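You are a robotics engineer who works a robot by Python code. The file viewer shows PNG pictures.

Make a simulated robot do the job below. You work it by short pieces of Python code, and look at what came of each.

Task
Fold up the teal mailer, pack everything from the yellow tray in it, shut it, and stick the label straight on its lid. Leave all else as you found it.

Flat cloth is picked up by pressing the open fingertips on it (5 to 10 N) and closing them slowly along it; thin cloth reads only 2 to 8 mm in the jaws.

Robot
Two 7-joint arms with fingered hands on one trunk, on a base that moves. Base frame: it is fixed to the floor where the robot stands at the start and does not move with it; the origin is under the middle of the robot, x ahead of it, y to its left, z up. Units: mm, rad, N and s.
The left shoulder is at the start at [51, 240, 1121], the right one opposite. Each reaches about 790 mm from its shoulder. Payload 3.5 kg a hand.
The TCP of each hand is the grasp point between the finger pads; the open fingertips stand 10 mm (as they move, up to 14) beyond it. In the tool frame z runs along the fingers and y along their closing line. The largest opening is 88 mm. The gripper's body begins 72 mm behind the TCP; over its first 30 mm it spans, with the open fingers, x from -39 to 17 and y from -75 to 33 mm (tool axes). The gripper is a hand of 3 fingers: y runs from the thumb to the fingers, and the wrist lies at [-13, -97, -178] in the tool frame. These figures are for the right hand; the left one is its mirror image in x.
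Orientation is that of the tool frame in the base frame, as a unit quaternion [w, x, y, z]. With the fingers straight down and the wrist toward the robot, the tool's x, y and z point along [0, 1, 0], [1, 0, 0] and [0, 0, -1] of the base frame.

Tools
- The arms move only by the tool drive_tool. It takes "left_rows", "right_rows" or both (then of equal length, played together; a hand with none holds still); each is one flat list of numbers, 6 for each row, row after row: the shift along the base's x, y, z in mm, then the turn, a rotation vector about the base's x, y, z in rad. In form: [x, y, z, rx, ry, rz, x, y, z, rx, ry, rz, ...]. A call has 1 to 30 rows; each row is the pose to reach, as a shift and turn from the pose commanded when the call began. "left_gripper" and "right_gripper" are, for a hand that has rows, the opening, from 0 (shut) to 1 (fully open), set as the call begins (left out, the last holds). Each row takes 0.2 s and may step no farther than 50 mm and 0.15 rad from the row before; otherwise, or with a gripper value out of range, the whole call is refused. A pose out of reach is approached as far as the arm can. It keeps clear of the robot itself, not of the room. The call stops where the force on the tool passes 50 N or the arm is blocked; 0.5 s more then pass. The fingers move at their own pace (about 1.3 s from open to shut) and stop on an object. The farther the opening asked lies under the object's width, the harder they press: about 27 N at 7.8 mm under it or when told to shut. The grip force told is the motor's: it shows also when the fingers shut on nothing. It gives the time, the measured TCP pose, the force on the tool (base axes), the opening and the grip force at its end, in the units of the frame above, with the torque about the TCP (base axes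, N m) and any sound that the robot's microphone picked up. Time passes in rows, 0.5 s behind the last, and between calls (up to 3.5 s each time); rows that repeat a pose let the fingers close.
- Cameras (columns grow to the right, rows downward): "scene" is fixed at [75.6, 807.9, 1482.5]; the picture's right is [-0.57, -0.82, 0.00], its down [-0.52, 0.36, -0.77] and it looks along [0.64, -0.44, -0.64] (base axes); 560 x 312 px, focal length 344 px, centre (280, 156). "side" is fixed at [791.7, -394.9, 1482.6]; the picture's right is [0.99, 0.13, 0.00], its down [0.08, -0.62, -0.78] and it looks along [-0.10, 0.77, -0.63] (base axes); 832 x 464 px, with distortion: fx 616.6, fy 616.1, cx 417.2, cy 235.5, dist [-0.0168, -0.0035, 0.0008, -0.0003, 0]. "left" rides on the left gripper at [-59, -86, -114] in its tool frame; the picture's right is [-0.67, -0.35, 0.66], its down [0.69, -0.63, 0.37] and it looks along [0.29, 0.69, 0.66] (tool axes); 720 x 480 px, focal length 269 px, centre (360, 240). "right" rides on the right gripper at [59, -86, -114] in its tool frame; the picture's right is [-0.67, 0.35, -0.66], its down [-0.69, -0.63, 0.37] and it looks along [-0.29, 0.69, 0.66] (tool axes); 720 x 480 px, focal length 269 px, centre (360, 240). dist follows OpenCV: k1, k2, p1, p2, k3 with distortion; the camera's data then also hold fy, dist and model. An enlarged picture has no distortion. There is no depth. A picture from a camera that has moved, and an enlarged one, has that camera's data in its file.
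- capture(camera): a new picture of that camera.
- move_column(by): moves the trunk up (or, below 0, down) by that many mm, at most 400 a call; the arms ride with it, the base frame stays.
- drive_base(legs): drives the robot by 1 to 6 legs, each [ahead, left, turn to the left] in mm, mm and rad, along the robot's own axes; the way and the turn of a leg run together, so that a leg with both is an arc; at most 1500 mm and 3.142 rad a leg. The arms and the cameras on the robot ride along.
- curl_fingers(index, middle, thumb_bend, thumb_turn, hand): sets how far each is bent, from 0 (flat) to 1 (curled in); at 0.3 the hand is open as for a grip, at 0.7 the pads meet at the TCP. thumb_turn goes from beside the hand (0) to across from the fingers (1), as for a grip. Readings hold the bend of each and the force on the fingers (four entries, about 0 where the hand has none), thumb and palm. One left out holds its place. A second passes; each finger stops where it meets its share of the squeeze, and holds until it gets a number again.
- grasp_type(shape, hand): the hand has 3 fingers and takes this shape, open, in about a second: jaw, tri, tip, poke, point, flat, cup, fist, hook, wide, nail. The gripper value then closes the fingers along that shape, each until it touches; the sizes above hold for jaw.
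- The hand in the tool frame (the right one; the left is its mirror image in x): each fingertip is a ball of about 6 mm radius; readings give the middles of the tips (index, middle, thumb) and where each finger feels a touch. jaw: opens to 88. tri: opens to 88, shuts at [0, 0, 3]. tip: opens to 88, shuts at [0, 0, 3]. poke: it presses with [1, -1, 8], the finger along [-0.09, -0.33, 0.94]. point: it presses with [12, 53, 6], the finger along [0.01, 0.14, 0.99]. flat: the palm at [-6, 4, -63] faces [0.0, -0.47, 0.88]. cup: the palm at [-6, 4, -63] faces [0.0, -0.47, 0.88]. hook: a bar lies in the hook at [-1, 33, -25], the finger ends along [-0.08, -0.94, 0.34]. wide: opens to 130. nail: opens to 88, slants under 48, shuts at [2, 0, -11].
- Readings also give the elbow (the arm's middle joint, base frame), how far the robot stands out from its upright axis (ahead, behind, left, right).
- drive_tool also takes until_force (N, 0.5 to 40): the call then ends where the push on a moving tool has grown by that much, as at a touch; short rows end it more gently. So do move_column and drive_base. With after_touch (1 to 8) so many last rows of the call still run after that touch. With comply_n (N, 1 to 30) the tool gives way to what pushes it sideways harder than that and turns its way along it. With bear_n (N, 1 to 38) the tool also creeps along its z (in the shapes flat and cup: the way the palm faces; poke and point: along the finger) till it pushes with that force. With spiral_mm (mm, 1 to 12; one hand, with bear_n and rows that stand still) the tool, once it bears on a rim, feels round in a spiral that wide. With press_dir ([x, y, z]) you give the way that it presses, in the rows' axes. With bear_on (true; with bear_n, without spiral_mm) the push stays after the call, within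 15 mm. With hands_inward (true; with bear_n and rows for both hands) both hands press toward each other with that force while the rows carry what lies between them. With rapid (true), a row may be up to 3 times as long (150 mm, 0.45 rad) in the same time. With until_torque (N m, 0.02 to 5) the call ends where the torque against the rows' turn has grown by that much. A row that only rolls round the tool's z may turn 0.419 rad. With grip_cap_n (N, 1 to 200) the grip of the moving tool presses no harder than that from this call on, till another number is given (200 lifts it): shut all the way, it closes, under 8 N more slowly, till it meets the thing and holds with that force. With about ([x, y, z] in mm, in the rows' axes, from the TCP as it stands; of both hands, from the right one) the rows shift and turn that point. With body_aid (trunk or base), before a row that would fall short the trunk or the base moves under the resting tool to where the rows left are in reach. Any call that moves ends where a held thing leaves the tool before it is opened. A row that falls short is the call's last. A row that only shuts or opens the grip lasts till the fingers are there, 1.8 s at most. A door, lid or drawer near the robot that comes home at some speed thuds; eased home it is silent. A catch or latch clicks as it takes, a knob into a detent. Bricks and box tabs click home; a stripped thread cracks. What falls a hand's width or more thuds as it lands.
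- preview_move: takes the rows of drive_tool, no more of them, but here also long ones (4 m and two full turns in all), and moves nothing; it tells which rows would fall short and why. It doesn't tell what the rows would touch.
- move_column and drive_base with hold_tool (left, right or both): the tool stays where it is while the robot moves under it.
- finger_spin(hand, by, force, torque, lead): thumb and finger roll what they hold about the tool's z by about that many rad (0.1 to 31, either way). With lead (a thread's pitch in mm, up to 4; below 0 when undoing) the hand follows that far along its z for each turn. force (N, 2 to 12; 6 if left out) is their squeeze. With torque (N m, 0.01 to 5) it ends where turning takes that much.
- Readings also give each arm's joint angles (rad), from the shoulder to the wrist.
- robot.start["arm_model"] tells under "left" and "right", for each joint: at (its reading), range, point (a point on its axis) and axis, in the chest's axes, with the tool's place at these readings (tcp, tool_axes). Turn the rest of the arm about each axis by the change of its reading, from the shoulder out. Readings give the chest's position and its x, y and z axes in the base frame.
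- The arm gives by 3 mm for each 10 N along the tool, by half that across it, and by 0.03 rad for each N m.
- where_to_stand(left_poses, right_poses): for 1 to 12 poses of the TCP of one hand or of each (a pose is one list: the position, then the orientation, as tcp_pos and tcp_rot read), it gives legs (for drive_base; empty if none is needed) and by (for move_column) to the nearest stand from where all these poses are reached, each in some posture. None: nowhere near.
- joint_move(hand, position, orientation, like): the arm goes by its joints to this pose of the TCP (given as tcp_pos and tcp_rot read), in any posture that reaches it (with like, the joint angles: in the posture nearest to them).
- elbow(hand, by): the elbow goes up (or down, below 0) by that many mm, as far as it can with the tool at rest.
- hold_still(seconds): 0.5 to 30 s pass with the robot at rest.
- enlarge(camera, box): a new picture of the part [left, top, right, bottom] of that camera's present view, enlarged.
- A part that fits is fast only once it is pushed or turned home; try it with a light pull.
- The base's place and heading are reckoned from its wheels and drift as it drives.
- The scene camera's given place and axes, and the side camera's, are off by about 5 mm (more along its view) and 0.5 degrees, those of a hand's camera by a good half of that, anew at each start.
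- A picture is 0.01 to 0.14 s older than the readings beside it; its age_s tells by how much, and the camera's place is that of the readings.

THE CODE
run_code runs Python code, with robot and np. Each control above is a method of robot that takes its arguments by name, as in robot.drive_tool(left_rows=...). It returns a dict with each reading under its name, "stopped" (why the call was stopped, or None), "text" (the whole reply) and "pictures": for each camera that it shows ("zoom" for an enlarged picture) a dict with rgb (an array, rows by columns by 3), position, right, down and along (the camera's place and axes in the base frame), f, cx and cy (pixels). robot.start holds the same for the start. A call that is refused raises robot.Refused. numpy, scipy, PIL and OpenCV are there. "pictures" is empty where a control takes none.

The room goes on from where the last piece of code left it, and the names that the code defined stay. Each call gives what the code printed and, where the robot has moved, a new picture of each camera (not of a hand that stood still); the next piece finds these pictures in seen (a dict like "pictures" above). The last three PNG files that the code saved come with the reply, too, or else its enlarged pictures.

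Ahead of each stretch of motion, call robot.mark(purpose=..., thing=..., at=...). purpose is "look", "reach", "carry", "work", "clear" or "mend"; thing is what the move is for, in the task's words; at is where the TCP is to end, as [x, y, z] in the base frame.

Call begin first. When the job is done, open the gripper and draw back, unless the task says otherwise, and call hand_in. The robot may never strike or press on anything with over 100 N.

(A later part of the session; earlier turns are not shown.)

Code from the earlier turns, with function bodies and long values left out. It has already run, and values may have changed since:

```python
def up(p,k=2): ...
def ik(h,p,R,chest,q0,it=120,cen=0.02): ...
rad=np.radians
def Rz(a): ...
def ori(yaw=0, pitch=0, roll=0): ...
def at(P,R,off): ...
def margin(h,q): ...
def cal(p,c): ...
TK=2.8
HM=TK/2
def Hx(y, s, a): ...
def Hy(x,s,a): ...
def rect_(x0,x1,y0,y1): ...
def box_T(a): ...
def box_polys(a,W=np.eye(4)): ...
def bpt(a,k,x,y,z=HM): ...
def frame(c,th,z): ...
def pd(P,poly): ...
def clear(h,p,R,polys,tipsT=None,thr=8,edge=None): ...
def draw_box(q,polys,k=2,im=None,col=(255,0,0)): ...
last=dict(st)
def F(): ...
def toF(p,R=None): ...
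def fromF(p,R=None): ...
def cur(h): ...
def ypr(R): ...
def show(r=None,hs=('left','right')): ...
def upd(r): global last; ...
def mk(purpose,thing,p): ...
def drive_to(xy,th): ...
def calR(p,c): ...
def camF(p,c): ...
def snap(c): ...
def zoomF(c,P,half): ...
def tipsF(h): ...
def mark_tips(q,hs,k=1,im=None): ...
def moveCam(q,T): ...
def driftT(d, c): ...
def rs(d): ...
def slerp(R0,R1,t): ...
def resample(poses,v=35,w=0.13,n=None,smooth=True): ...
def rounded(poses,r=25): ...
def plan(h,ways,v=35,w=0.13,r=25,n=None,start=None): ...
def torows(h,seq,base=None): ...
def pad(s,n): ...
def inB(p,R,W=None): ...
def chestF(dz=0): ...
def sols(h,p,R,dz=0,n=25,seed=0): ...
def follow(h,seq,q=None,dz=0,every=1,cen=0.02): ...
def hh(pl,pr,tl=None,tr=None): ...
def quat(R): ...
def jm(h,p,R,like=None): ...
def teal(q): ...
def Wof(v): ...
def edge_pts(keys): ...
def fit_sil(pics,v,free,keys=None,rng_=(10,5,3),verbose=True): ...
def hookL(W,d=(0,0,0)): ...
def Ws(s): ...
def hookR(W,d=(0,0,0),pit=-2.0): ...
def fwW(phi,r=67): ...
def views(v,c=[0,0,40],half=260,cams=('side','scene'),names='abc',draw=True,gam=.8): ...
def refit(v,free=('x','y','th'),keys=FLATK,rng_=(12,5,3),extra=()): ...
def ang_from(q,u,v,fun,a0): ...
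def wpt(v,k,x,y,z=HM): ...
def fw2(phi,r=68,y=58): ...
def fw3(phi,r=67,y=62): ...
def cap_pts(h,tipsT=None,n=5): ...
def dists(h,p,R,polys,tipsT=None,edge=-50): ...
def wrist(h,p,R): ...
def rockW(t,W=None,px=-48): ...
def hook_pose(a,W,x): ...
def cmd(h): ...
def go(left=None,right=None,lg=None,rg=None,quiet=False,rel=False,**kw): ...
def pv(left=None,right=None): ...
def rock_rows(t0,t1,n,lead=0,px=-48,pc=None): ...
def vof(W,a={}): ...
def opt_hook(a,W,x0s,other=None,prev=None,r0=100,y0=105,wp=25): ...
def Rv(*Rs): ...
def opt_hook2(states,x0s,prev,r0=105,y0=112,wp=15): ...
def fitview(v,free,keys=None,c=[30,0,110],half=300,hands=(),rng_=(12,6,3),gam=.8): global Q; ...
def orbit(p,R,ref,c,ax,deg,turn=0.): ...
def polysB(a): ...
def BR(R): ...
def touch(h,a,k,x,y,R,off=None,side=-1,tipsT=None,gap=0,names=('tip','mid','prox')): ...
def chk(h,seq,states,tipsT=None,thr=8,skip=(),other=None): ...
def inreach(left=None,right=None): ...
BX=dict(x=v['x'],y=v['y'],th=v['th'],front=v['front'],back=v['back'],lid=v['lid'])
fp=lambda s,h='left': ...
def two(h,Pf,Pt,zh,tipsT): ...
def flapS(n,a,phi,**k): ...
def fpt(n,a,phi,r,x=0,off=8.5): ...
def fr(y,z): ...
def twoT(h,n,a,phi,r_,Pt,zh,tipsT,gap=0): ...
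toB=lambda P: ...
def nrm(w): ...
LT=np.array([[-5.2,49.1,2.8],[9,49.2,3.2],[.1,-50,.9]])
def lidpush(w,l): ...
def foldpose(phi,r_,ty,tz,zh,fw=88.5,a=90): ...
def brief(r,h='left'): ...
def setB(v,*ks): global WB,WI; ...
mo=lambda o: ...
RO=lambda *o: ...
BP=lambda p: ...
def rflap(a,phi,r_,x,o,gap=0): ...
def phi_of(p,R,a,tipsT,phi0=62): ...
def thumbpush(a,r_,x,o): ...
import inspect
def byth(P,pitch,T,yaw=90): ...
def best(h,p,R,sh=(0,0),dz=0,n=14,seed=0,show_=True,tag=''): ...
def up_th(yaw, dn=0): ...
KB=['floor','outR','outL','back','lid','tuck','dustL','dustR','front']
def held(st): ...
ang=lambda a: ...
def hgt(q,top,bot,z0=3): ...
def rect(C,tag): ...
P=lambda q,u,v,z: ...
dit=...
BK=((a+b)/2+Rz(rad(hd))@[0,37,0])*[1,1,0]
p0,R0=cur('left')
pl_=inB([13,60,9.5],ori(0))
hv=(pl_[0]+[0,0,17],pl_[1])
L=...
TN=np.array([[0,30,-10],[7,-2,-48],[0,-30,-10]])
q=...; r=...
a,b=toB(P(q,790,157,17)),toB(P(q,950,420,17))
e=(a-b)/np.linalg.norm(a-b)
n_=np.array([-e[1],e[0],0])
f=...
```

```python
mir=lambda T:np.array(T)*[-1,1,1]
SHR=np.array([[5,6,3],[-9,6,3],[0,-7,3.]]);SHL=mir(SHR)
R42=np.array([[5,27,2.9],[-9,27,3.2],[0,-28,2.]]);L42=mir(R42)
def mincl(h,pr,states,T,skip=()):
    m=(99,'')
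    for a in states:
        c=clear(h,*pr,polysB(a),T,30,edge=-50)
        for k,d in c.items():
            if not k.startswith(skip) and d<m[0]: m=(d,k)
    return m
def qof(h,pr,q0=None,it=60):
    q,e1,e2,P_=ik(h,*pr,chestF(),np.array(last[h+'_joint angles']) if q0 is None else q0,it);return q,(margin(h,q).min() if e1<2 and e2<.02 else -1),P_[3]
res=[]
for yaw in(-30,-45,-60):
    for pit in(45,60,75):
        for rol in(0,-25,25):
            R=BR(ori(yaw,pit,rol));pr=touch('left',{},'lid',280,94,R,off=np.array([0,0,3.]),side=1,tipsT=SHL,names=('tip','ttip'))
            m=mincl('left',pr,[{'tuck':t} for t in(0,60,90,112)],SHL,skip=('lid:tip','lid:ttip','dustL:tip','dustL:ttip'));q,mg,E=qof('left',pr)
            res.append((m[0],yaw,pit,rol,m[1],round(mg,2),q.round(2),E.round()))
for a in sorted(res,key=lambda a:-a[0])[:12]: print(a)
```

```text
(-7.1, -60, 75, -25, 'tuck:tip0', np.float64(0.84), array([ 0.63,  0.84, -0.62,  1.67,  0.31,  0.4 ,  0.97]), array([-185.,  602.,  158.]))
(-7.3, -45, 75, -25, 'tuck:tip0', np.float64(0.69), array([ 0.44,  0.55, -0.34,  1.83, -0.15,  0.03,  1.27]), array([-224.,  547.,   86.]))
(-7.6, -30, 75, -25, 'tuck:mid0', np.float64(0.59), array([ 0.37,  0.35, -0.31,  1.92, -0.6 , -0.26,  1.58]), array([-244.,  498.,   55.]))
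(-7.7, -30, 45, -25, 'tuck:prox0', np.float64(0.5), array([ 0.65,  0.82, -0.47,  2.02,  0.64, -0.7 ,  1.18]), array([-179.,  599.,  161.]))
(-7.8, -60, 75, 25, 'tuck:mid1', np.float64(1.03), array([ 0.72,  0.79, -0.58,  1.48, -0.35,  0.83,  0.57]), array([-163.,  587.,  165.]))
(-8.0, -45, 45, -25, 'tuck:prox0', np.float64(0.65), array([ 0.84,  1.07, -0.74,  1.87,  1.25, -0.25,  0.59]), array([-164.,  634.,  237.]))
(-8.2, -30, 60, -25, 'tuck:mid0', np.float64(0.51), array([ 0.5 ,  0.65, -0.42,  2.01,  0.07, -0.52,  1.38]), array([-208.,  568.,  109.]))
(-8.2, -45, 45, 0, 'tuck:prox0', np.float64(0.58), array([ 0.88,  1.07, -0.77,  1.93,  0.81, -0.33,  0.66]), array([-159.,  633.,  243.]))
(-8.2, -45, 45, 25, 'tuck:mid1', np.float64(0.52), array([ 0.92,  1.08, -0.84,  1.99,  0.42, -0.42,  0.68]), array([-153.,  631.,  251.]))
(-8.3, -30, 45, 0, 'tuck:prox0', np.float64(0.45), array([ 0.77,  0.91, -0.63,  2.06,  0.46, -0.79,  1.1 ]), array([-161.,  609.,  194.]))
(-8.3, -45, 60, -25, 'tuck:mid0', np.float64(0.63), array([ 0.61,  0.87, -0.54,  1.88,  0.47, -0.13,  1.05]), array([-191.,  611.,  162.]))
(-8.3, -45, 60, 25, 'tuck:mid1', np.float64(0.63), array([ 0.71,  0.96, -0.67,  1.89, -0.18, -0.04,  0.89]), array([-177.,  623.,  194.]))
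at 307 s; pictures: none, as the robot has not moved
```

```python
def side_R(s,az,el,tw=0):
    "hand pointing inward from side s; az: swing toward +X, el: downward slope, tw: twist about its own z (0: fingers toward +X)"
    z=np.array([np.sin(rad(az))*np.cos(rad(el)),-s*np.cos(rad(az))*np.cos(rad(el)),-np.sin(rad(el))])
    y=np.array([np.cos(rad(az)),s*np.sin(rad(az)),0]);R=fr(y,z);return R@Rz(rad(-s*tw))
res=[]
for az in(25,40,55):
    for el in(10,25,40):
        for tw in(-25,0,25):
            R=BR(side_R(1,az,el,tw));pr=touch('left',{},'lid',275,99,R,off=L42[:2].mean(0),side=1,tipsT=L42,names=('tip',))
            m=mincl('left',pr,[{'tuck':t} for t in(0,90,110)],L42,skip=('lid:tip','dustL:tip'));q,mg,E=qof('left',pr)
            res.append((m[0],az,el,tw,m[1],round(float(mg),2),q.round(2),E.round()))
for a in sorted(res,key=lambda a:-a[0])[:12]: print(a)
print(side_R(1,0,0,25).round(2))
# corner hold
def lidM(a): w={**BX,**a};return (Wof(w)@box_T(w)['lid'])
def corner(h,a,az,el,tw,T,u=100,d=36):
    "thumb on the dust flap; hand turns with the lid"
    s,n=(1,'L') if h=='left' else (-1,'R');R=lidM(a)[:3,:3]@lidM({'lid':3})[:3,:3].T@BR(side_R(s,az,el,tw))
    return touch(h,a,'dust'+n,155+u,s*(110+d),R,off=T[2],side=-1,tipsT=T,names=('ttip','thumb'))
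res=[]
for az in(0,-15,-25,-35):
    for el in(15,30,45):
        for tw in(-20,0,20):
            ms=[];qs=[];q=None
            for a in[{'dustL':-14,'tuck':62},{'dustL':45,'tuck':62},{'dustL':97,'tuck':62},{'dustL':96,'lid':30,'tuck':62},{'dustL':94,'lid':55,'tuck':62}]:
                pr=corner('left',a,az,el,tw,L42);ms.append(mincl('left',pr,[a],L42,skip=('dustL:ttip','lid:tip','dustL:tip')));q,mg,E=qof('left',pr,q);qs.append(round(float(mg),2))
                if a['dustL']==97: f=toB(pr[0]+pr[1]@L42[0]),toB(pr[0]+pr[1]@L42[1])
            res.append((min(ms)[0],az,el,tw,min(ms)[1],qs,f))
for a in sorted(res,key=lambda a:-a[0])[:20]: print(a)
```

```text
(2.4, 55, 10, -25, 'tuck:mid0', 0.44, array([ 0.3 ,  0.04, -0.31,  2.01, -0.49, -0.74,  1.95]), array([-271.,  409.,   33.]))
(-0.4, 40, 10, -25, 'dustL:mid1', 0.49, array([ 0.31,  0.23, -0.26,  2.02,  0.02, -0.57,  1.65]), array([-263.,  467.,   40.]))
(-1.0, 40, 25, -25, 'dustL:mid1', 0.4, array([ 0.42,  0.33, -0.28,  2.11,  0.29, -1.01,  1.64]), array([-229.,  490.,   59.]))
(-1.2, 55, 25, -25, 'tuck:mid0', 0.42, array([ 0.43,  0.14, -0.35,  2.09, -0.1 , -1.21,  1.85]), array([-231.,  432.,   48.]))
(-1.6, 25, 10, -25, 'dustL:mid1', 0.55, array([ 0.37,  0.52, -0.3 ,  1.96,  0.53, -0.36,  1.39]), array([-243.,  543.,   75.]))
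(-1.7, 25, 25, -25, 'dustL:mid1', 0.47, array([ 0.46,  0.59, -0.29,  2.04,  0.69, -0.75,  1.42]), array([-219.,  559.,   96.]))
(-3.8, 40, 40, -25, 'tuck:mid0', 0.38, array([ 0.57,  0.38, -0.29,  2.13,  0.54, -1.45,  1.68]), array([-187.,  496.,   85.]))
(-4.2, 25, 40, -25, 'tuck:mid0', 0.43, array([ 0.59,  0.65, -0.31,  2.08,  0.86, -1.14,  1.48]), array([-185.,  565.,  123.]))
(-4.6, 55, 40, -25, 'tuck:mid0', 0.41, array([ 0.57,  0.15, -0.33,  2.11,  0.21, -1.65,  1.81]), array([-191.,  427.,   68.]))
(-5.1, 25, 10, 0, 'tuck:ttip', 0.44, array([ 0.4 ,  0.29, -0.13,  2.07,  0.71, -0.99,  1.72]), array([-235.,  482.,   54.]))
(-7.5, 40, 40, 0, 'tuck:ttip', 0.43, array([ 0.66,  0.06, -0.16,  2.08,  0.54, -1.95,  2.  ]), array([-170.,  400.,   82.]))
(-7.9, 25, 40, 0, 'tuck:ttip', 0.44, array([ 0.68,  0.38, -0.2 ,  2.08,  0.92, -1.75,  1.95]), array([-157.,  491.,  105.]))
[[-0.42  0.91  0.  ]
 [ 0.    0.   -1.  ]
 [-0.91 -0.42  0.  ]]
(-0.0, 0, 30, 20, 'dustL:thumb', [1.03, 0.9, 0.8, 0.5, 0.54], (array([101.2, 120.3, 165.9]), array([ 95.9, 126.6, 154.5])))
(-0.0, -15, 15, -20, 'dustL:thumb', [0.68, 0.64, 0.63, 0.58, 0.5], (array([ 95.6,  94.4, 201.3]), array([100.5,  96.2, 188.3])))
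(-0.0, -15, 30, -20, 'dustL:thumb', [0.78, 0.77, 0.76, 0.71, 0.61], (array([ 94.1,  89. , 198.8]), array([ 99.9,  93.9, 187. ])))
(-0.0, -15, 30, 20, 'dustL:thumb', [0.96, 1.03, 1.01, 0.63, 0.57], (array([101. , 106.3, 165.9]), array([ 97.5, 113.6, 154.5])))
(-0.0, -15, 45, 20, 'dustL:thumb', [1.04, 1.05, 0.94, 0.49, 0.4], (array([101.8, 109.3, 167.9]), array([ 99.2, 119.3, 158.5])))
(-0.0, -25, 30, -20, 'dustL:thumb', [0.56, 0.74, 0.73, 0.73, 0.68], (array([ 89.1,  81.6, 199. ]), array([ 95.6,  85.3, 187.2])))
(-0.0, -35, 15, -20, 'dustL:thumb', [-1.0, -1.0, -1.0, -1.0, -1.0], (array([ 86.1,  79.7, 201.7]), array([ 91.3,  79.5, 188.7])))
(-0.1, 0, 15, -20, 'dustL:thumb', [0.73, 0.71, 0.7, 0.55, 0.41], (array([ 99.1, 107.1, 201.1]), array([103.4, 110.2, 188.2])))
(-0.1, 0, 15, 0, 'dustL:thumb', [0.87, 0.88, 0.86, 0.7, 0.46], (array([103.4, 111.9, 183.1]), array([102.9, 115.2, 169.5])))
(-0.1, 0, 15, 20, 'dustL:thumb', [0.93, 0.94, 0.84, 0.65, 0.59], (array([101.1, 116.8, 164.7]), array([ 95.8, 119.9, 152.1])))
(-0.1, 0, 30, -20, 'dustL:thumb', [0.9, 0.9, 0.88, 0.67, 0.51], (array([ 99. , 101.5, 198.6]), array([103.4, 107.8, 186.9])))
(-0.1, 0, 45, 20, 'dustL:thumb', [1.09, 0.87, 0.77, 0.39, 0.39], (array([101.2, 123.4, 167.9]), array([ 96.1, 132.5, 158.6])))
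(-0.1, -15, 15, 0, 'dustL:thumb', [0.76, 0.75, 0.74, 0.67, 0.56], (array([101. ,  97.7, 183.2]), array([101.3, 100.9, 169.6])))
(-0.1, -15, 30, 0, 'dustL:thumb', [0.88, 0.9, 0.89, 0.71, 0.67], (array([100.7,  96.6, 182.5]), array([102. , 103.2, 170.1])))
(-0.1, -25, 15, -20, 'dustL:thumb', [0.16, -1.0, -1.0, -1.0, -1.0], (array([ 91.5,  86.6, 201.5]), array([ 96.7,  87.4, 188.5])))
(-0.1, -25, 15, 0, 'dustL:thumb', [0.57, 0.73, 0.71, 0.69, 0.63], (array([ 97.4,  88.8, 183.3]), array([ 98.2,  91.9, 169.7])))
(-0.1, -25, 30, 20, 'dustL:thumb', [0.85, 0.91, 0.93, 0.73, 0.59], (array([ 98.8,  97.2, 166. ]), array([ 96.7, 104.9, 154.5])))
(-0.1, -25, 45, 20, 'dustL:thumb', [0.99, 1.0, 1.02, 0.57, 0.42], (array([100.2, 100. , 168. ]), array([ 99.3, 110.2, 158.5])))
(-0.1, -35, 15, 20, 'dustL:thumb', [-1.0, 0.76, 0.72, 0.82, 0.77], (array([ 93.1,  85.7, 165. ]), array([ 90.4,  91. , 152.3])))
(-0.1, -35, 30, 20, 'dustL:thumb', [0.53, 0.81, 0.8, 0.83, 0.62], (array([ 95.1,  88.6, 166.1]), array([ 94.3,  96.5, 154.6])))
at 307 s; pictures: none, as the robot has not moved
```

```python
res=[]
for az in(0,15,30):
    for el in(30,45,60):
        for tw in(-20,0,20):
            R=BR(side_R(1,az,el,tw));pr=touch('left',{},'lid',272,100,R,off=L42[2],side=1,tipsT=L42,names=('ttip',))
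            m=mincl('left',pr,[{'tuck':t} for t in(0,90,110)],L42,skip=('lid:ttip','dustL:ttip'));q,mg,E=qof('left',pr)
            res.append((m[0],az,el,tw,m[1],round(float(mg),2),q.round(2),E.round()))
for a in sorted(res,key=lambda a:-a[0])[:14]: print(a)
```

```text
(9.2, 15, 30, -20, 'lid:thumb', 0.77, array([ 0.71,  0.72, -0.36,  1.74,  1.19, -0.74,  1.13]), array([-159.,  575.,  156.]))
(8.1, 15, 30, 0, 'tuck:thumb', 0.73, array([ 0.71,  0.58, -0.22,  1.78,  1.11, -1.16,  1.58]), array([-153.,  542.,  135.]))
(7.0, 30, 30, -20, 'tuck:thumb', 0.61, array([ 0.62,  0.53, -0.24,  1.9 ,  0.72, -1.  ,  1.52]), array([-174.,  535.,  112.]))
(6.2, 0, 30, -20, 'lid:thumb', 0.99, array([ 0.77,  0.62, -0.24,  1.52,  1.74, -0.96,  0.6 ]), array([-140.,  547.,  153.]))
(6.2, 0, 30, 0, 'lid:thumb', 0.92, array([ 0.79,  0.65, -0.27,  1.59,  1.53, -1.1 ,  1.17]), array([-136.,  552.,  162.]))
(6.0, 0, 45, -20, 'lid:thumb', 0.95, array([ 0.88,  0.7 , -0.35,  1.56,  1.6 , -1.09,  0.78]), array([-121.,  558.,  188.]))
(5.1, 0, 45, 0, 'tuck:thumb', 0.9, array([ 0.91,  0.7 , -0.36,  1.62,  1.44, -1.29,  1.3 ]), array([-116.,  554.,  193.]))
(4.9, 0, 30, 20, 'dustL:palm', 0.91, array([ 0.84,  0.64, -0.27,  1.61,  1.48, -1.37,  1.66]), array([-126.,  546.,  170.]))
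(4.9, 15, 45, -20, 'tuck:thumb', 0.76, array([ 0.82,  0.72, -0.37,  1.75,  1.2 , -1.09,  1.23]), array([-134.,  565.,  177.]))
(4.9, 30, 30, 0, 'tuck:thumb', 0.59, array([ 0.64,  0.35, -0.11,  1.92,  0.76, -1.41,  1.81]), array([-168.,  485.,   95.]))
(3.0, 0, 45, 20, 'tuck:thumb', 0.89, array([ 0.97,  0.7 , -0.4 ,  1.62,  1.44, -1.55,  1.77]), array([-106.,  548.,  205.]))
(2.6, 15, 45, 0, 'tuck:thumb', 0.74, array([ 0.84,  0.63, -0.31,  1.77,  1.15, -1.45,  1.68]), array([-125.,  543.,  169.]))
(1.4, 0, 60, -20, 'tuck:thumb', 0.93, array([ 1.01,  0.74, -0.46,  1.58,  1.52, -1.28,  0.91]), array([-101.,  553.,  220.]))
(1.4, 30, 45, -20, 'tuck:thumb', 0.63, array([ 0.76,  0.59, -0.31,  1.88,  0.87, -1.34,  1.59]), array([-141.,  539.,  146.]))
at 307 s; pictures: none, as the robot has not moved
```

```python
RS=BR(side_R(1,10,32,-5));sup=touch('left',{},'lid',275,99,RS,off=L42[2],side=1,tipsT=L42,names=('ttip',))
pre=(sup[0]-RS[:,2]*92+[0,0,6],RS);print(toB(sup[0]),toB(pre[0]))
p0,R0=cur('left')
L=plan('left',[(BP([0,62,125]),R0),(BP([5,150,205]),slerp(R0,RS,.65)),pre],v=40,r=35)
RTk=RO(25,0,0);tk=lambda t,lid=.7,gap=0:touch('right',{'tuck':t,'lid':lid},'tuck',360,-62,RTk,off=R42[:2].mean(0),side=-1,tipsT=R42,gap=gap)
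t0=tk(0);st=(t0[0]+[8,0,0],RTk);print(toB(t0[0]))
R_=plan('right',[(st[0]+[-6,-95,-4],RO(32,0,0)),st],n=len(L),r=50)
TNs=np.array([[0,6,-11],[7,-3,-42],[0,-7,-11]])
chk('left',L,[{}]*30,TNs,thr=20,other=st);chk('left',[pre],[{}],LT,thr=20,other=st);print();chk('right',R_,[{}]*30,R42,thr=20,other=pre)
print();chk('left',plan('left',[sup],start=pre,n=5),[{}]*9,L42,thr=12,other=st)
follow('left',L+[sup],every=3);follow('right',R_+[tk(t) for t in(30,60,90,110)],every=3);inreach(L,R_)
```

```text
[104.7 104.2 202.7] [ 91.2 181.1 257.4]
[ 74.5 -71.6 286.8]
0 [103. 238.  66.] [ 0.3 -0.1 -0.3] {} 
1 [ 98. 240. 105.] [ 0.3  0.  -0.9] {} 
2 [ 96. 255. 137.] [ 0.7  0.8 -6.9] {} 
3 [ 96. 272. 155.] [  1.1   1.7 -14.2] {} 
4 [ 97. 289. 170.] [  1.4   2.5 -21.4] {} 
5 [ 99. 306. 186.] [  1.6   3.4 -28.7] {} 
6 [106. 322. 202.] [  1.7   4.3 -35.9] {} 
7 [124. 336. 220.] [  1.6   5.3 -43.2] {} 
8 [154. 347. 238.] [  1.3   6.5 -50.4] {} 
9 [186. 358. 257.] [  0.7   7.9 -57.7] {} 
0 [186. 358. 257.] [  0.7   7.9 -57.7] {} 

0 [ 88. -52. 182.] [59.9  0.2  0. ] {} 
1 [103. -41. 200.] [54.9  0.2  0. ] {} 
2 [117. -30. 218.] [50.   0.1  0. ] {} 
3 [132. -19. 236.] [45.1  0.1  0. ] {} 
4 [147.  -7. 253.] [40.2  0.1  0. ] {} 
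5 [160.   8. 269.] [35.4  0.   0. ] {} 
6 [170.  29. 280.] [31.5  0.   0. ] {'tuck:mid0': 15.4, 'tuck:tip0': 16.1} 
7 [174.  54. 285.] [28.9 -0.   0. ] {'tuck:tip0': 3.6, 'tuck:mid0': 8.0, 'tuck:tip1': 14.5, 'tuck:prox0': 16.7} 
8 [176.  80. 286.] [27. -0.  0.] {'tuck:tip0': 5.7, 'tuck:mid0': 10.2, 'tuck:tip1': 12.1, 'tuck:prox0': 16.8} 
9 [177. 106. 287.] [25.1 -0.   0. ] {'tuck:tip0': 7.9, 'tuck:mid0': 12.5, 'tuck:tip1': 13.8, 'tuck:prox0': 19.4} 

0 [188. 343. 246.] [  0.7   7.9 -57.7] {} 
1 [191. 327. 236.] [  0.7   7.9 -57.7] {} 
2 [194. 312. 225.] [  0.7   7.9 -57.7] {'dustL:ttip': 10.9} 
3 [197. 297. 214.] [  0.7   7.9 -57.7] {'dustL:ttip': 3.7, 'lid:ttip': 3.8} 
4 [199. 281. 203.] [  0.7   7.9 -57.7] {'lid:ttip': -0.1, 'dustL:ttip': 4.9, 'lid:thumb': 8.1, 'dustL:thumb': 8.1} 
   0 [ 0.96  0.57 -0.85  1.88  1.11 -1.99  1.81] m 0.63 err 0 elb [-103.  508.  175.]
   3 [ 1.18  0.98 -0.95  2.09  1.32 -1.61  1.93] m 0.42 err 0 elb [-106.  592.  284.]
   6 [ 0.88  1.19 -0.61  2.12  1.33 -1.15  1.71] m 0.39 err 0 elb [-175.  654.  273.]
   9 [ 0.83  1.11 -0.45  1.76  1.6  -0.82  1.31] m 0.75 err 0 elb [-171.  646.  252.]
   10 [ 0.86  0.88 -0.56  1.73  1.25 -0.79  1.48] m 0.78 err 0 elb [-141.  598.  209.]
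   0 [ 0.9   1.06 -0.42  1.8   2.04 -1.63  0.18] m 0.71 err 0 elb [-169. -295.  251.]
   3 [ 1.22  1.07 -0.68  1.71  1.94 -1.54  0.49] m 0.81 err 0 elb [-130. -273.  312.]
   6 [ 1.5   0.96 -0.88  1.56  1.85 -1.56  0.81] m 0.95 err 0 elb [ -93. -227.  360.]
   9 [ 1.65  0.79 -1.02  1.48  1.76 -1.57  1.07] m 1.03 err 0 elb [ -67. -170.  383.]
   12 [ 1.64  0.95 -1.16  1.89  1.68 -1.48  1.34] m 0.63 err 0 elb [ -88. -212.  388.]
   13 [ 1.61  0.94 -1.18  1.9   1.63 -1.44  1.34] m 0.61 err 0 elb [ -87. -213.  379.]
preview 10 ['every row is in reach']
at 307 s; pictures: scene, side
```

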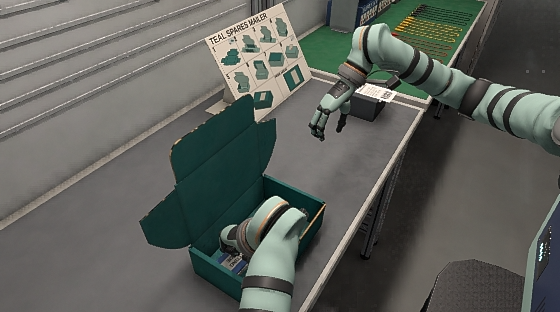

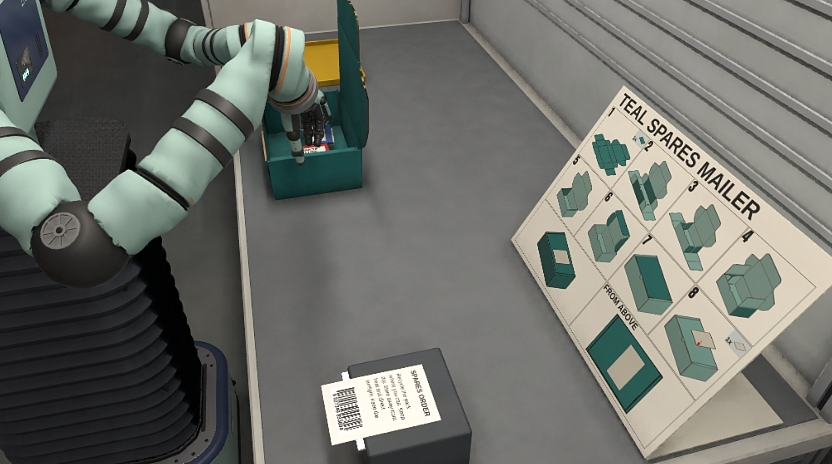

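```python
R_=plan('right',[(st[0]+[4,-95,-4],RO(32,0,0)),st],n=len(L),r=50)
mk('reach','tuck flap of the teal mailer',st[0])
r=go(left=L,right=R_,rg=.335,grip_cap_n=200,quiet=True)
r=upd(robot.grasp_type(shape='jaw',hand='left'))
sup0=(sup[0]+[-4,0,0],RS)
mk('reach','lid of the teal mailer',sup0[0])
r=go(left=plan('left',[(sup[0]-RS[:,2]*35+[-8,0,0],RS),sup0],n=5),lg=.48)
v=fitview({**BX},['x','y','th','back','lid','dustL','dustR','tuck'],KB,c=[150,170,180],half=300,hands=('left','right'),rng_=(6,3))
print([toB(t) for t in tipsF('left')],[toB(t) for t in tipsF('right')])
```

```text
rows 10 []
rows 5 []
t 314.3 stopped: None {}
  left tcp [193.8 279.8 203.8] ypr [  0.9   7.6 -57.6] F [-0.  -0.6  0.6] w 41.7 gf 0.0 ff [0.1, 0.0, 0.0, 0.0, 0.1, 0.0] q [ 0.7   0.37 -0.01  1.76  1.22 -1.37  1.28]
     tips [[(220.3), (278.2), (208.2)], [(220.7), (285.4), (196.5)], [(166.3), (273.9), (200.1)]]
  right tcp [178.4 105.  287.3] ypr [25.   0.1  0.1] F [ 0.2  0.6 -0.4] w 43.1 gf 0.1 ff [0.0, 0.1, 0.1, 0.0, 0.1, 0.0] q [ 1.49  0.67 -0.72  1.49  1.68 -1.84  1.11]
     tips [[(201.1), (122.1), (284.1)], [(207.9), (108.8), (284.5)], [(152.1), (92.8), (286.1)]]
{'x': 93.96, 'y': 179.32, 'th': -0.01, 'back': 86.03, 'lid': 1.64, 'dustL': -13.93, 'dustR': 1.88, 'tuck': 2.45} med 0.83 {'floor': 35, 'outR': 72, 'outL': 73, 'back': 20, 'lid': 46, 'tuck': 158, 'dustL': 66, 'dustR': 114, 'front': 43}
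[array([125.8, 101. , 208.2]), array([126.2, 108.2, 196.5]), array([ 71.8,  96.8, 200.1])] [array([106.3, -55. , 284.1]), array([113.1, -68.4, 284.5]), array([ 57.3, -84.3, 286.1])]
at 314 s; pictures: scene, right, left, side, a.png, b.png, c.png
```

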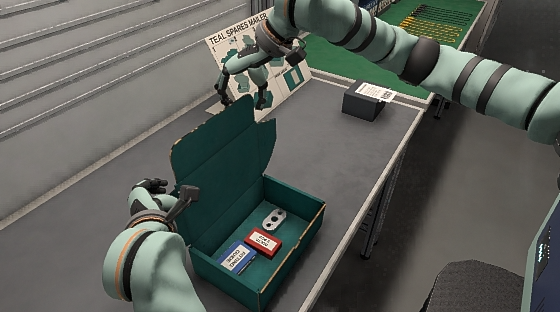

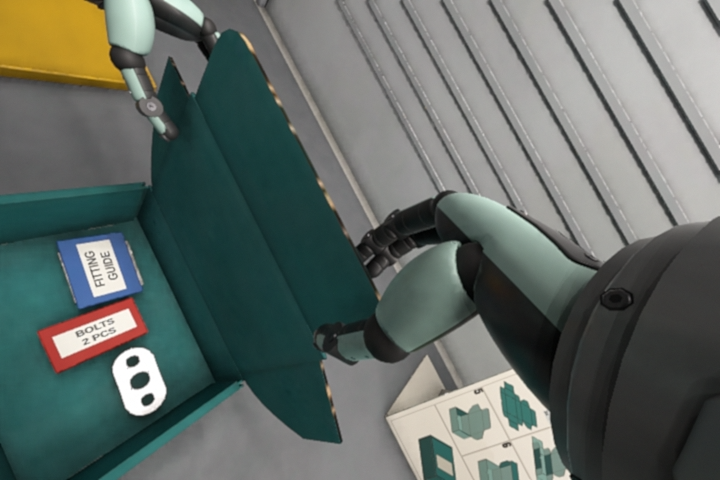

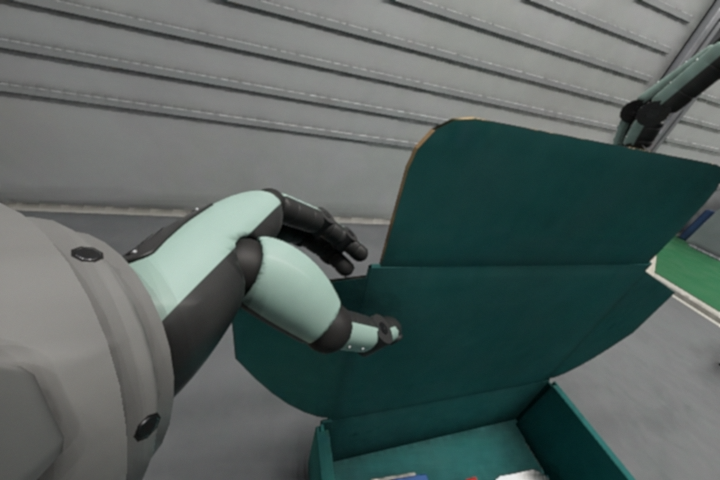

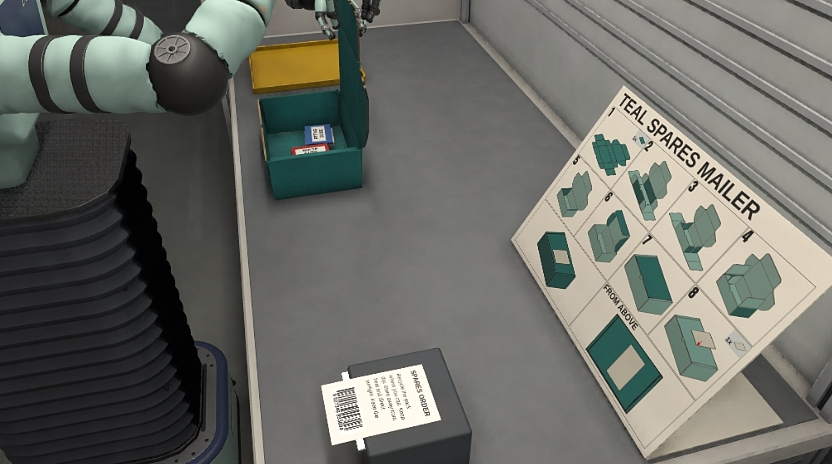

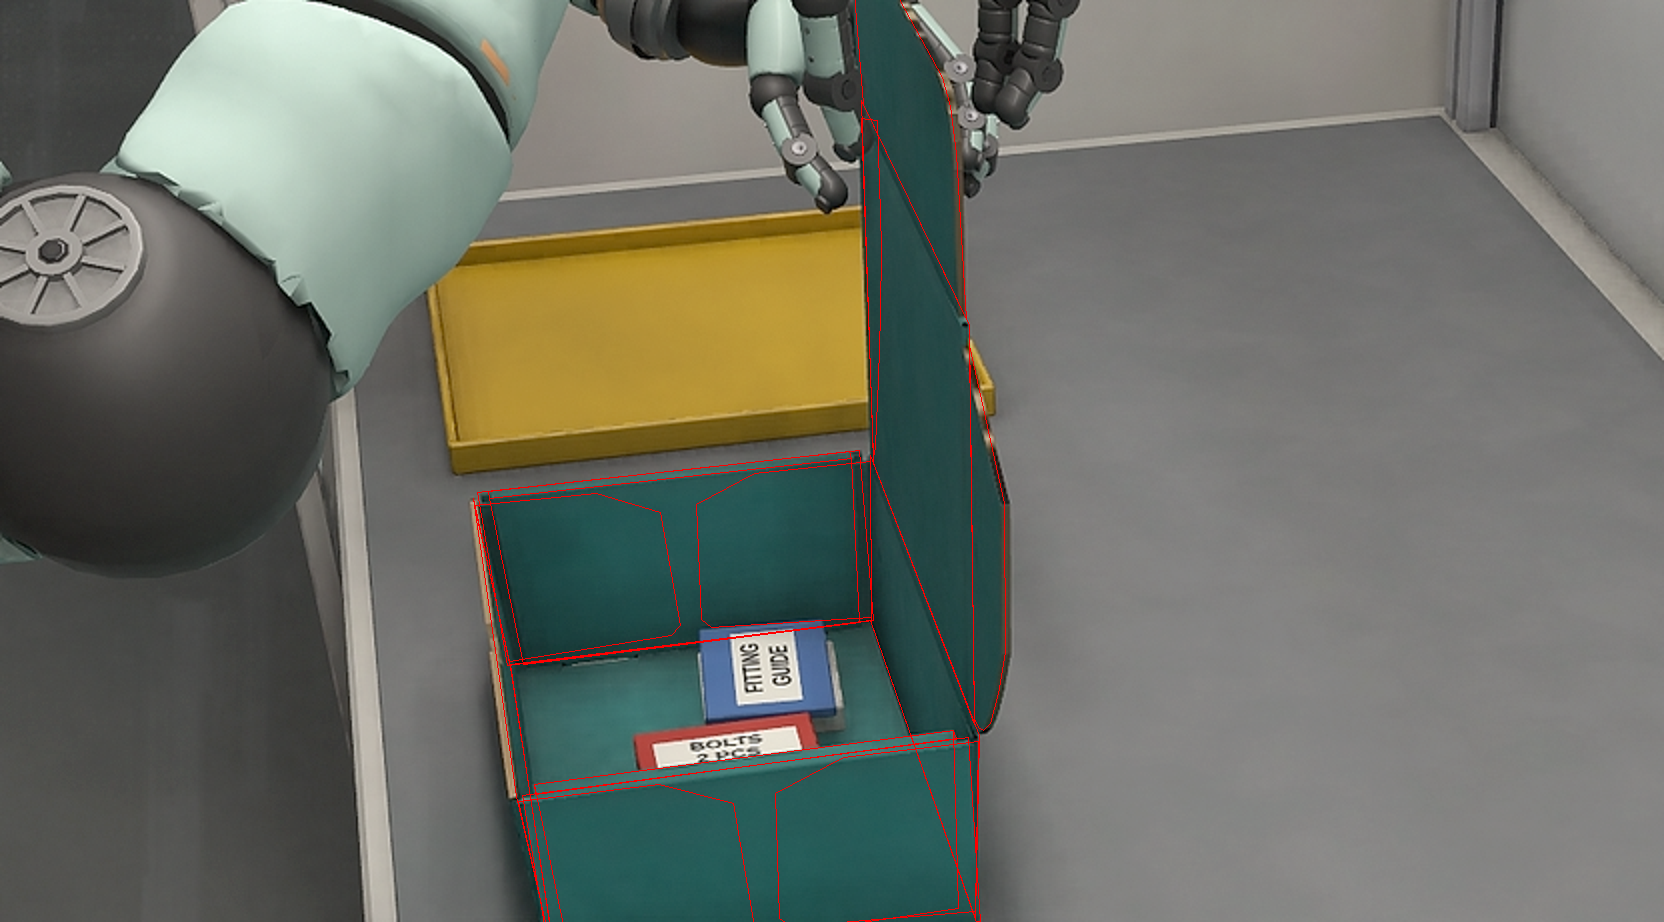

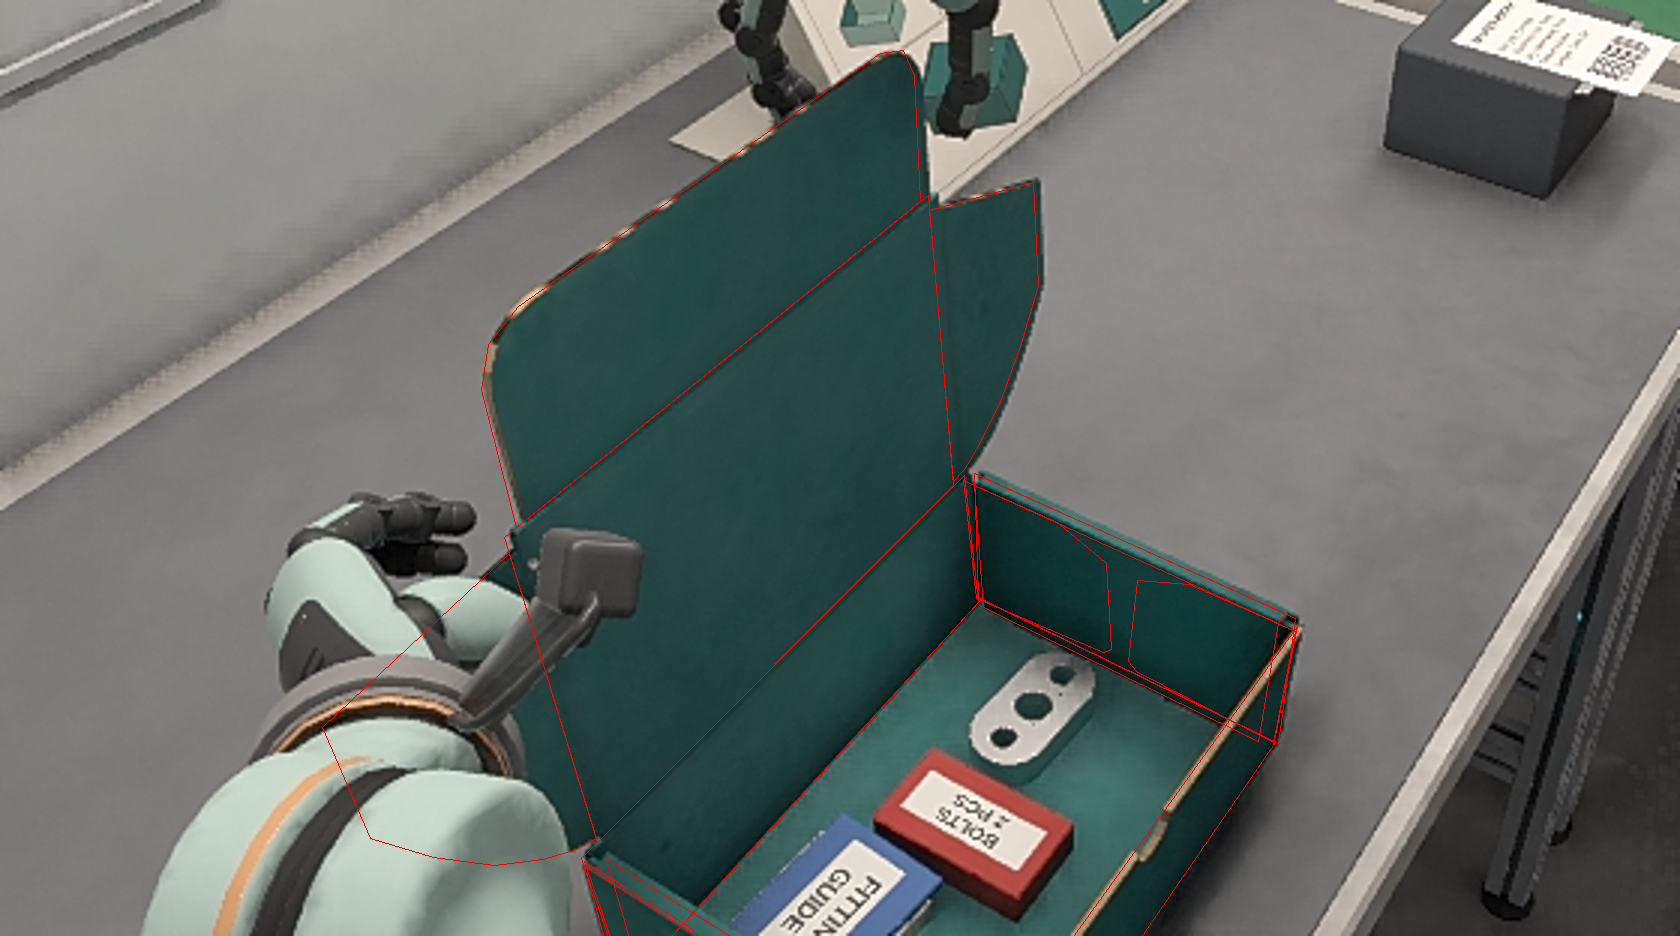

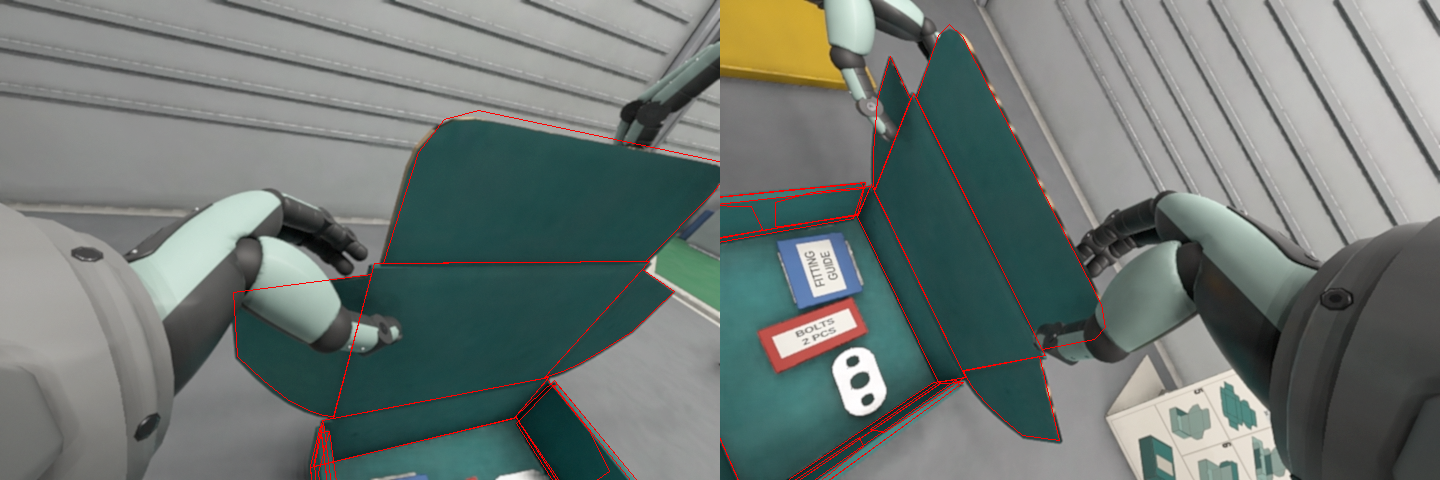

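```python
setB({'x':94.2,'y':178.6,'th':0});BX.update(back=86.3,lid=1.2,dustR=.5,tuck=1)
RTk=RO(25,0,0);tk=lambda t,lid=4.2,gap=0:touch('right',{'tuck':t,'lid':lid},'tuck',357,-62,RTk,off=R42[:2].mean(0),side=-1,tipsT=R42,gap=gap)
TH_=[0,14,28,42,56,70,84,96,106]
R_=[tk(0,1.2)]+[tk(t) for t in TH_]
chk('right',R_,[{}]+[{'tuck':t,'lid':4.2} for t in TH_],R42,thr=6)
chk('left',[cur('left')],[{'tuck':106,'lid':4.2}],L42,thr=8)
if inreach(right=R_):
    mk('work','tuck flap of the teal mailer',R_[-1][0]);r=go(right=R_);brief(r,'right');brief(r,'left')
    v=fitview({**BX,'tuck':106,'lid':4.2},['x','y','th','lid','tuck'],KB,c=[150,170,180],half=300,hands=('left','right'),rng_=(10,6,3))
```

```text
0 [170. 107. 284.] [25. -0.  0.] {'tuck:tip0': 0.8, 'tuck:mid0': 5.7} 
1 [160. 107. 284.] [25. -0.  0.] {'tuck:tip0': -0.1, 'tuck:mid0': 5.2, 'tuck:tip1': 5.9} 
2 [147. 107. 285.] [25. -0.  0.] {'tuck:tip0': -0.2, 'tuck:tip1': 5.5} 
3 [134. 107. 283.] [25. -0.  0.] {'tuck:tip0': -0.1, 'tuck:tip1': 4.9} 
4 [121. 107. 277.] [25. -0.  0.] {'tuck:tip0': -0.2, 'tuck:tip1': 4.0} 
5 [111. 107. 268.] [25. -0.  0.] {'tuck:tip0': -0.1, 'tuck:tip1': 2.9} 
6 [103. 107. 257.] [25. -0.  0.] {'tuck:tip0': -0.2, 'tuck:tip1': 1.5} 
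7 [ 99. 107. 245.] [25. -0.  0.] {'tuck:tip0': -0.2, 'tuck:tip1': 0.0} 
8 [ 97. 107. 234.] [25. -0.  0.] {'tuck:tip1': -0.1, 'tuck:tip0': 0.9} 
9 [ 97. 107. 226.] [25. -0.  0.] {'tuck:tip1': -0.1, 'tuck:tip0': 1.9} 
0 [194. 280. 204.] [  0.9   7.6 -57.6] {'lid:ttip': 0.2, 'tuck:thumb': 4.0, 'tuck:ttip': 6.4, 'dustL:ttip': 6.9, 'lid:thumb': 8.0} 
preview 10 ['every row is in reach']
rows 10 ['left_touch: [-, -, [-1.8, -23.1, 5.0]]']
t 316.8 stopped: None {}
  left tcp [193.2 279.5 203.9] ypr [  1.    7.5 -57.7] F [-1.   0.2  0.3] w 42.0 gf 0.1 ff [0.0, 0.0, 0.1, 0.0, 1.1, 0.0] q [ 0.7   0.37 -0.01  1.76  1.22 -1.37  1.28]
     tips [[(219.6), (277.9), (208.2)], [(220.0), (285.1), (196.6)], [(166.2), (273.4), (200.2)]]
  right tcp [ 97.  106.5 227.2] ypr [24.9  0.2  0.1] F [ 0.  -1.   3.6] w 43.4 gf 0.0 ff [0.1, 0.1, 0.0, 0.1, 0.0, 3.5] q [ 1.32  0.78 -0.77  1.92  1.64 -1.86  1.4 ]
     tips [[(120.0), (122.2), (224.7)], [(126.5), (110.1), (224.5)], [(70.7), (94.3), (226.0)]]
['right_ft_torque: [0.04, 0.14, -0.01]', 'right_bend: [0.51, 0.5, 0.5, 1.0]', 'right_fingertips: [[4.6, 27.5, 2.6], [-9.1, 28.3, 2.8], [0.0, -29.0, 1.1]]']
['left_ft_torque: [0.02, -0.01, -0.06]', 'left_bend: [0.51, 0.51, 0.51, 1.0]', 'left_fingertips: [[-4.8, 26.3, 2.9], [8.9, 26.8, 3.1], [0.1, -27.7, 3.2]]', 'left_touch: [-, -, [-1.8, -23.1, 5.0]]']
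{'x': 94.43, 'y': 171.99, 'th': 0.14, 'lid': 7.27, 'tuck': 95.08} med 1.7 {'floor': 10, 'outL': 36, 'back': 29, 'lid': 40, 'tuck': 39, 'dustL': 12, 'dustR': 15, 'front': 14, 'outR': 3}
at 317 s; pictures: scene, right, side, a.png, b.png, c.png
```

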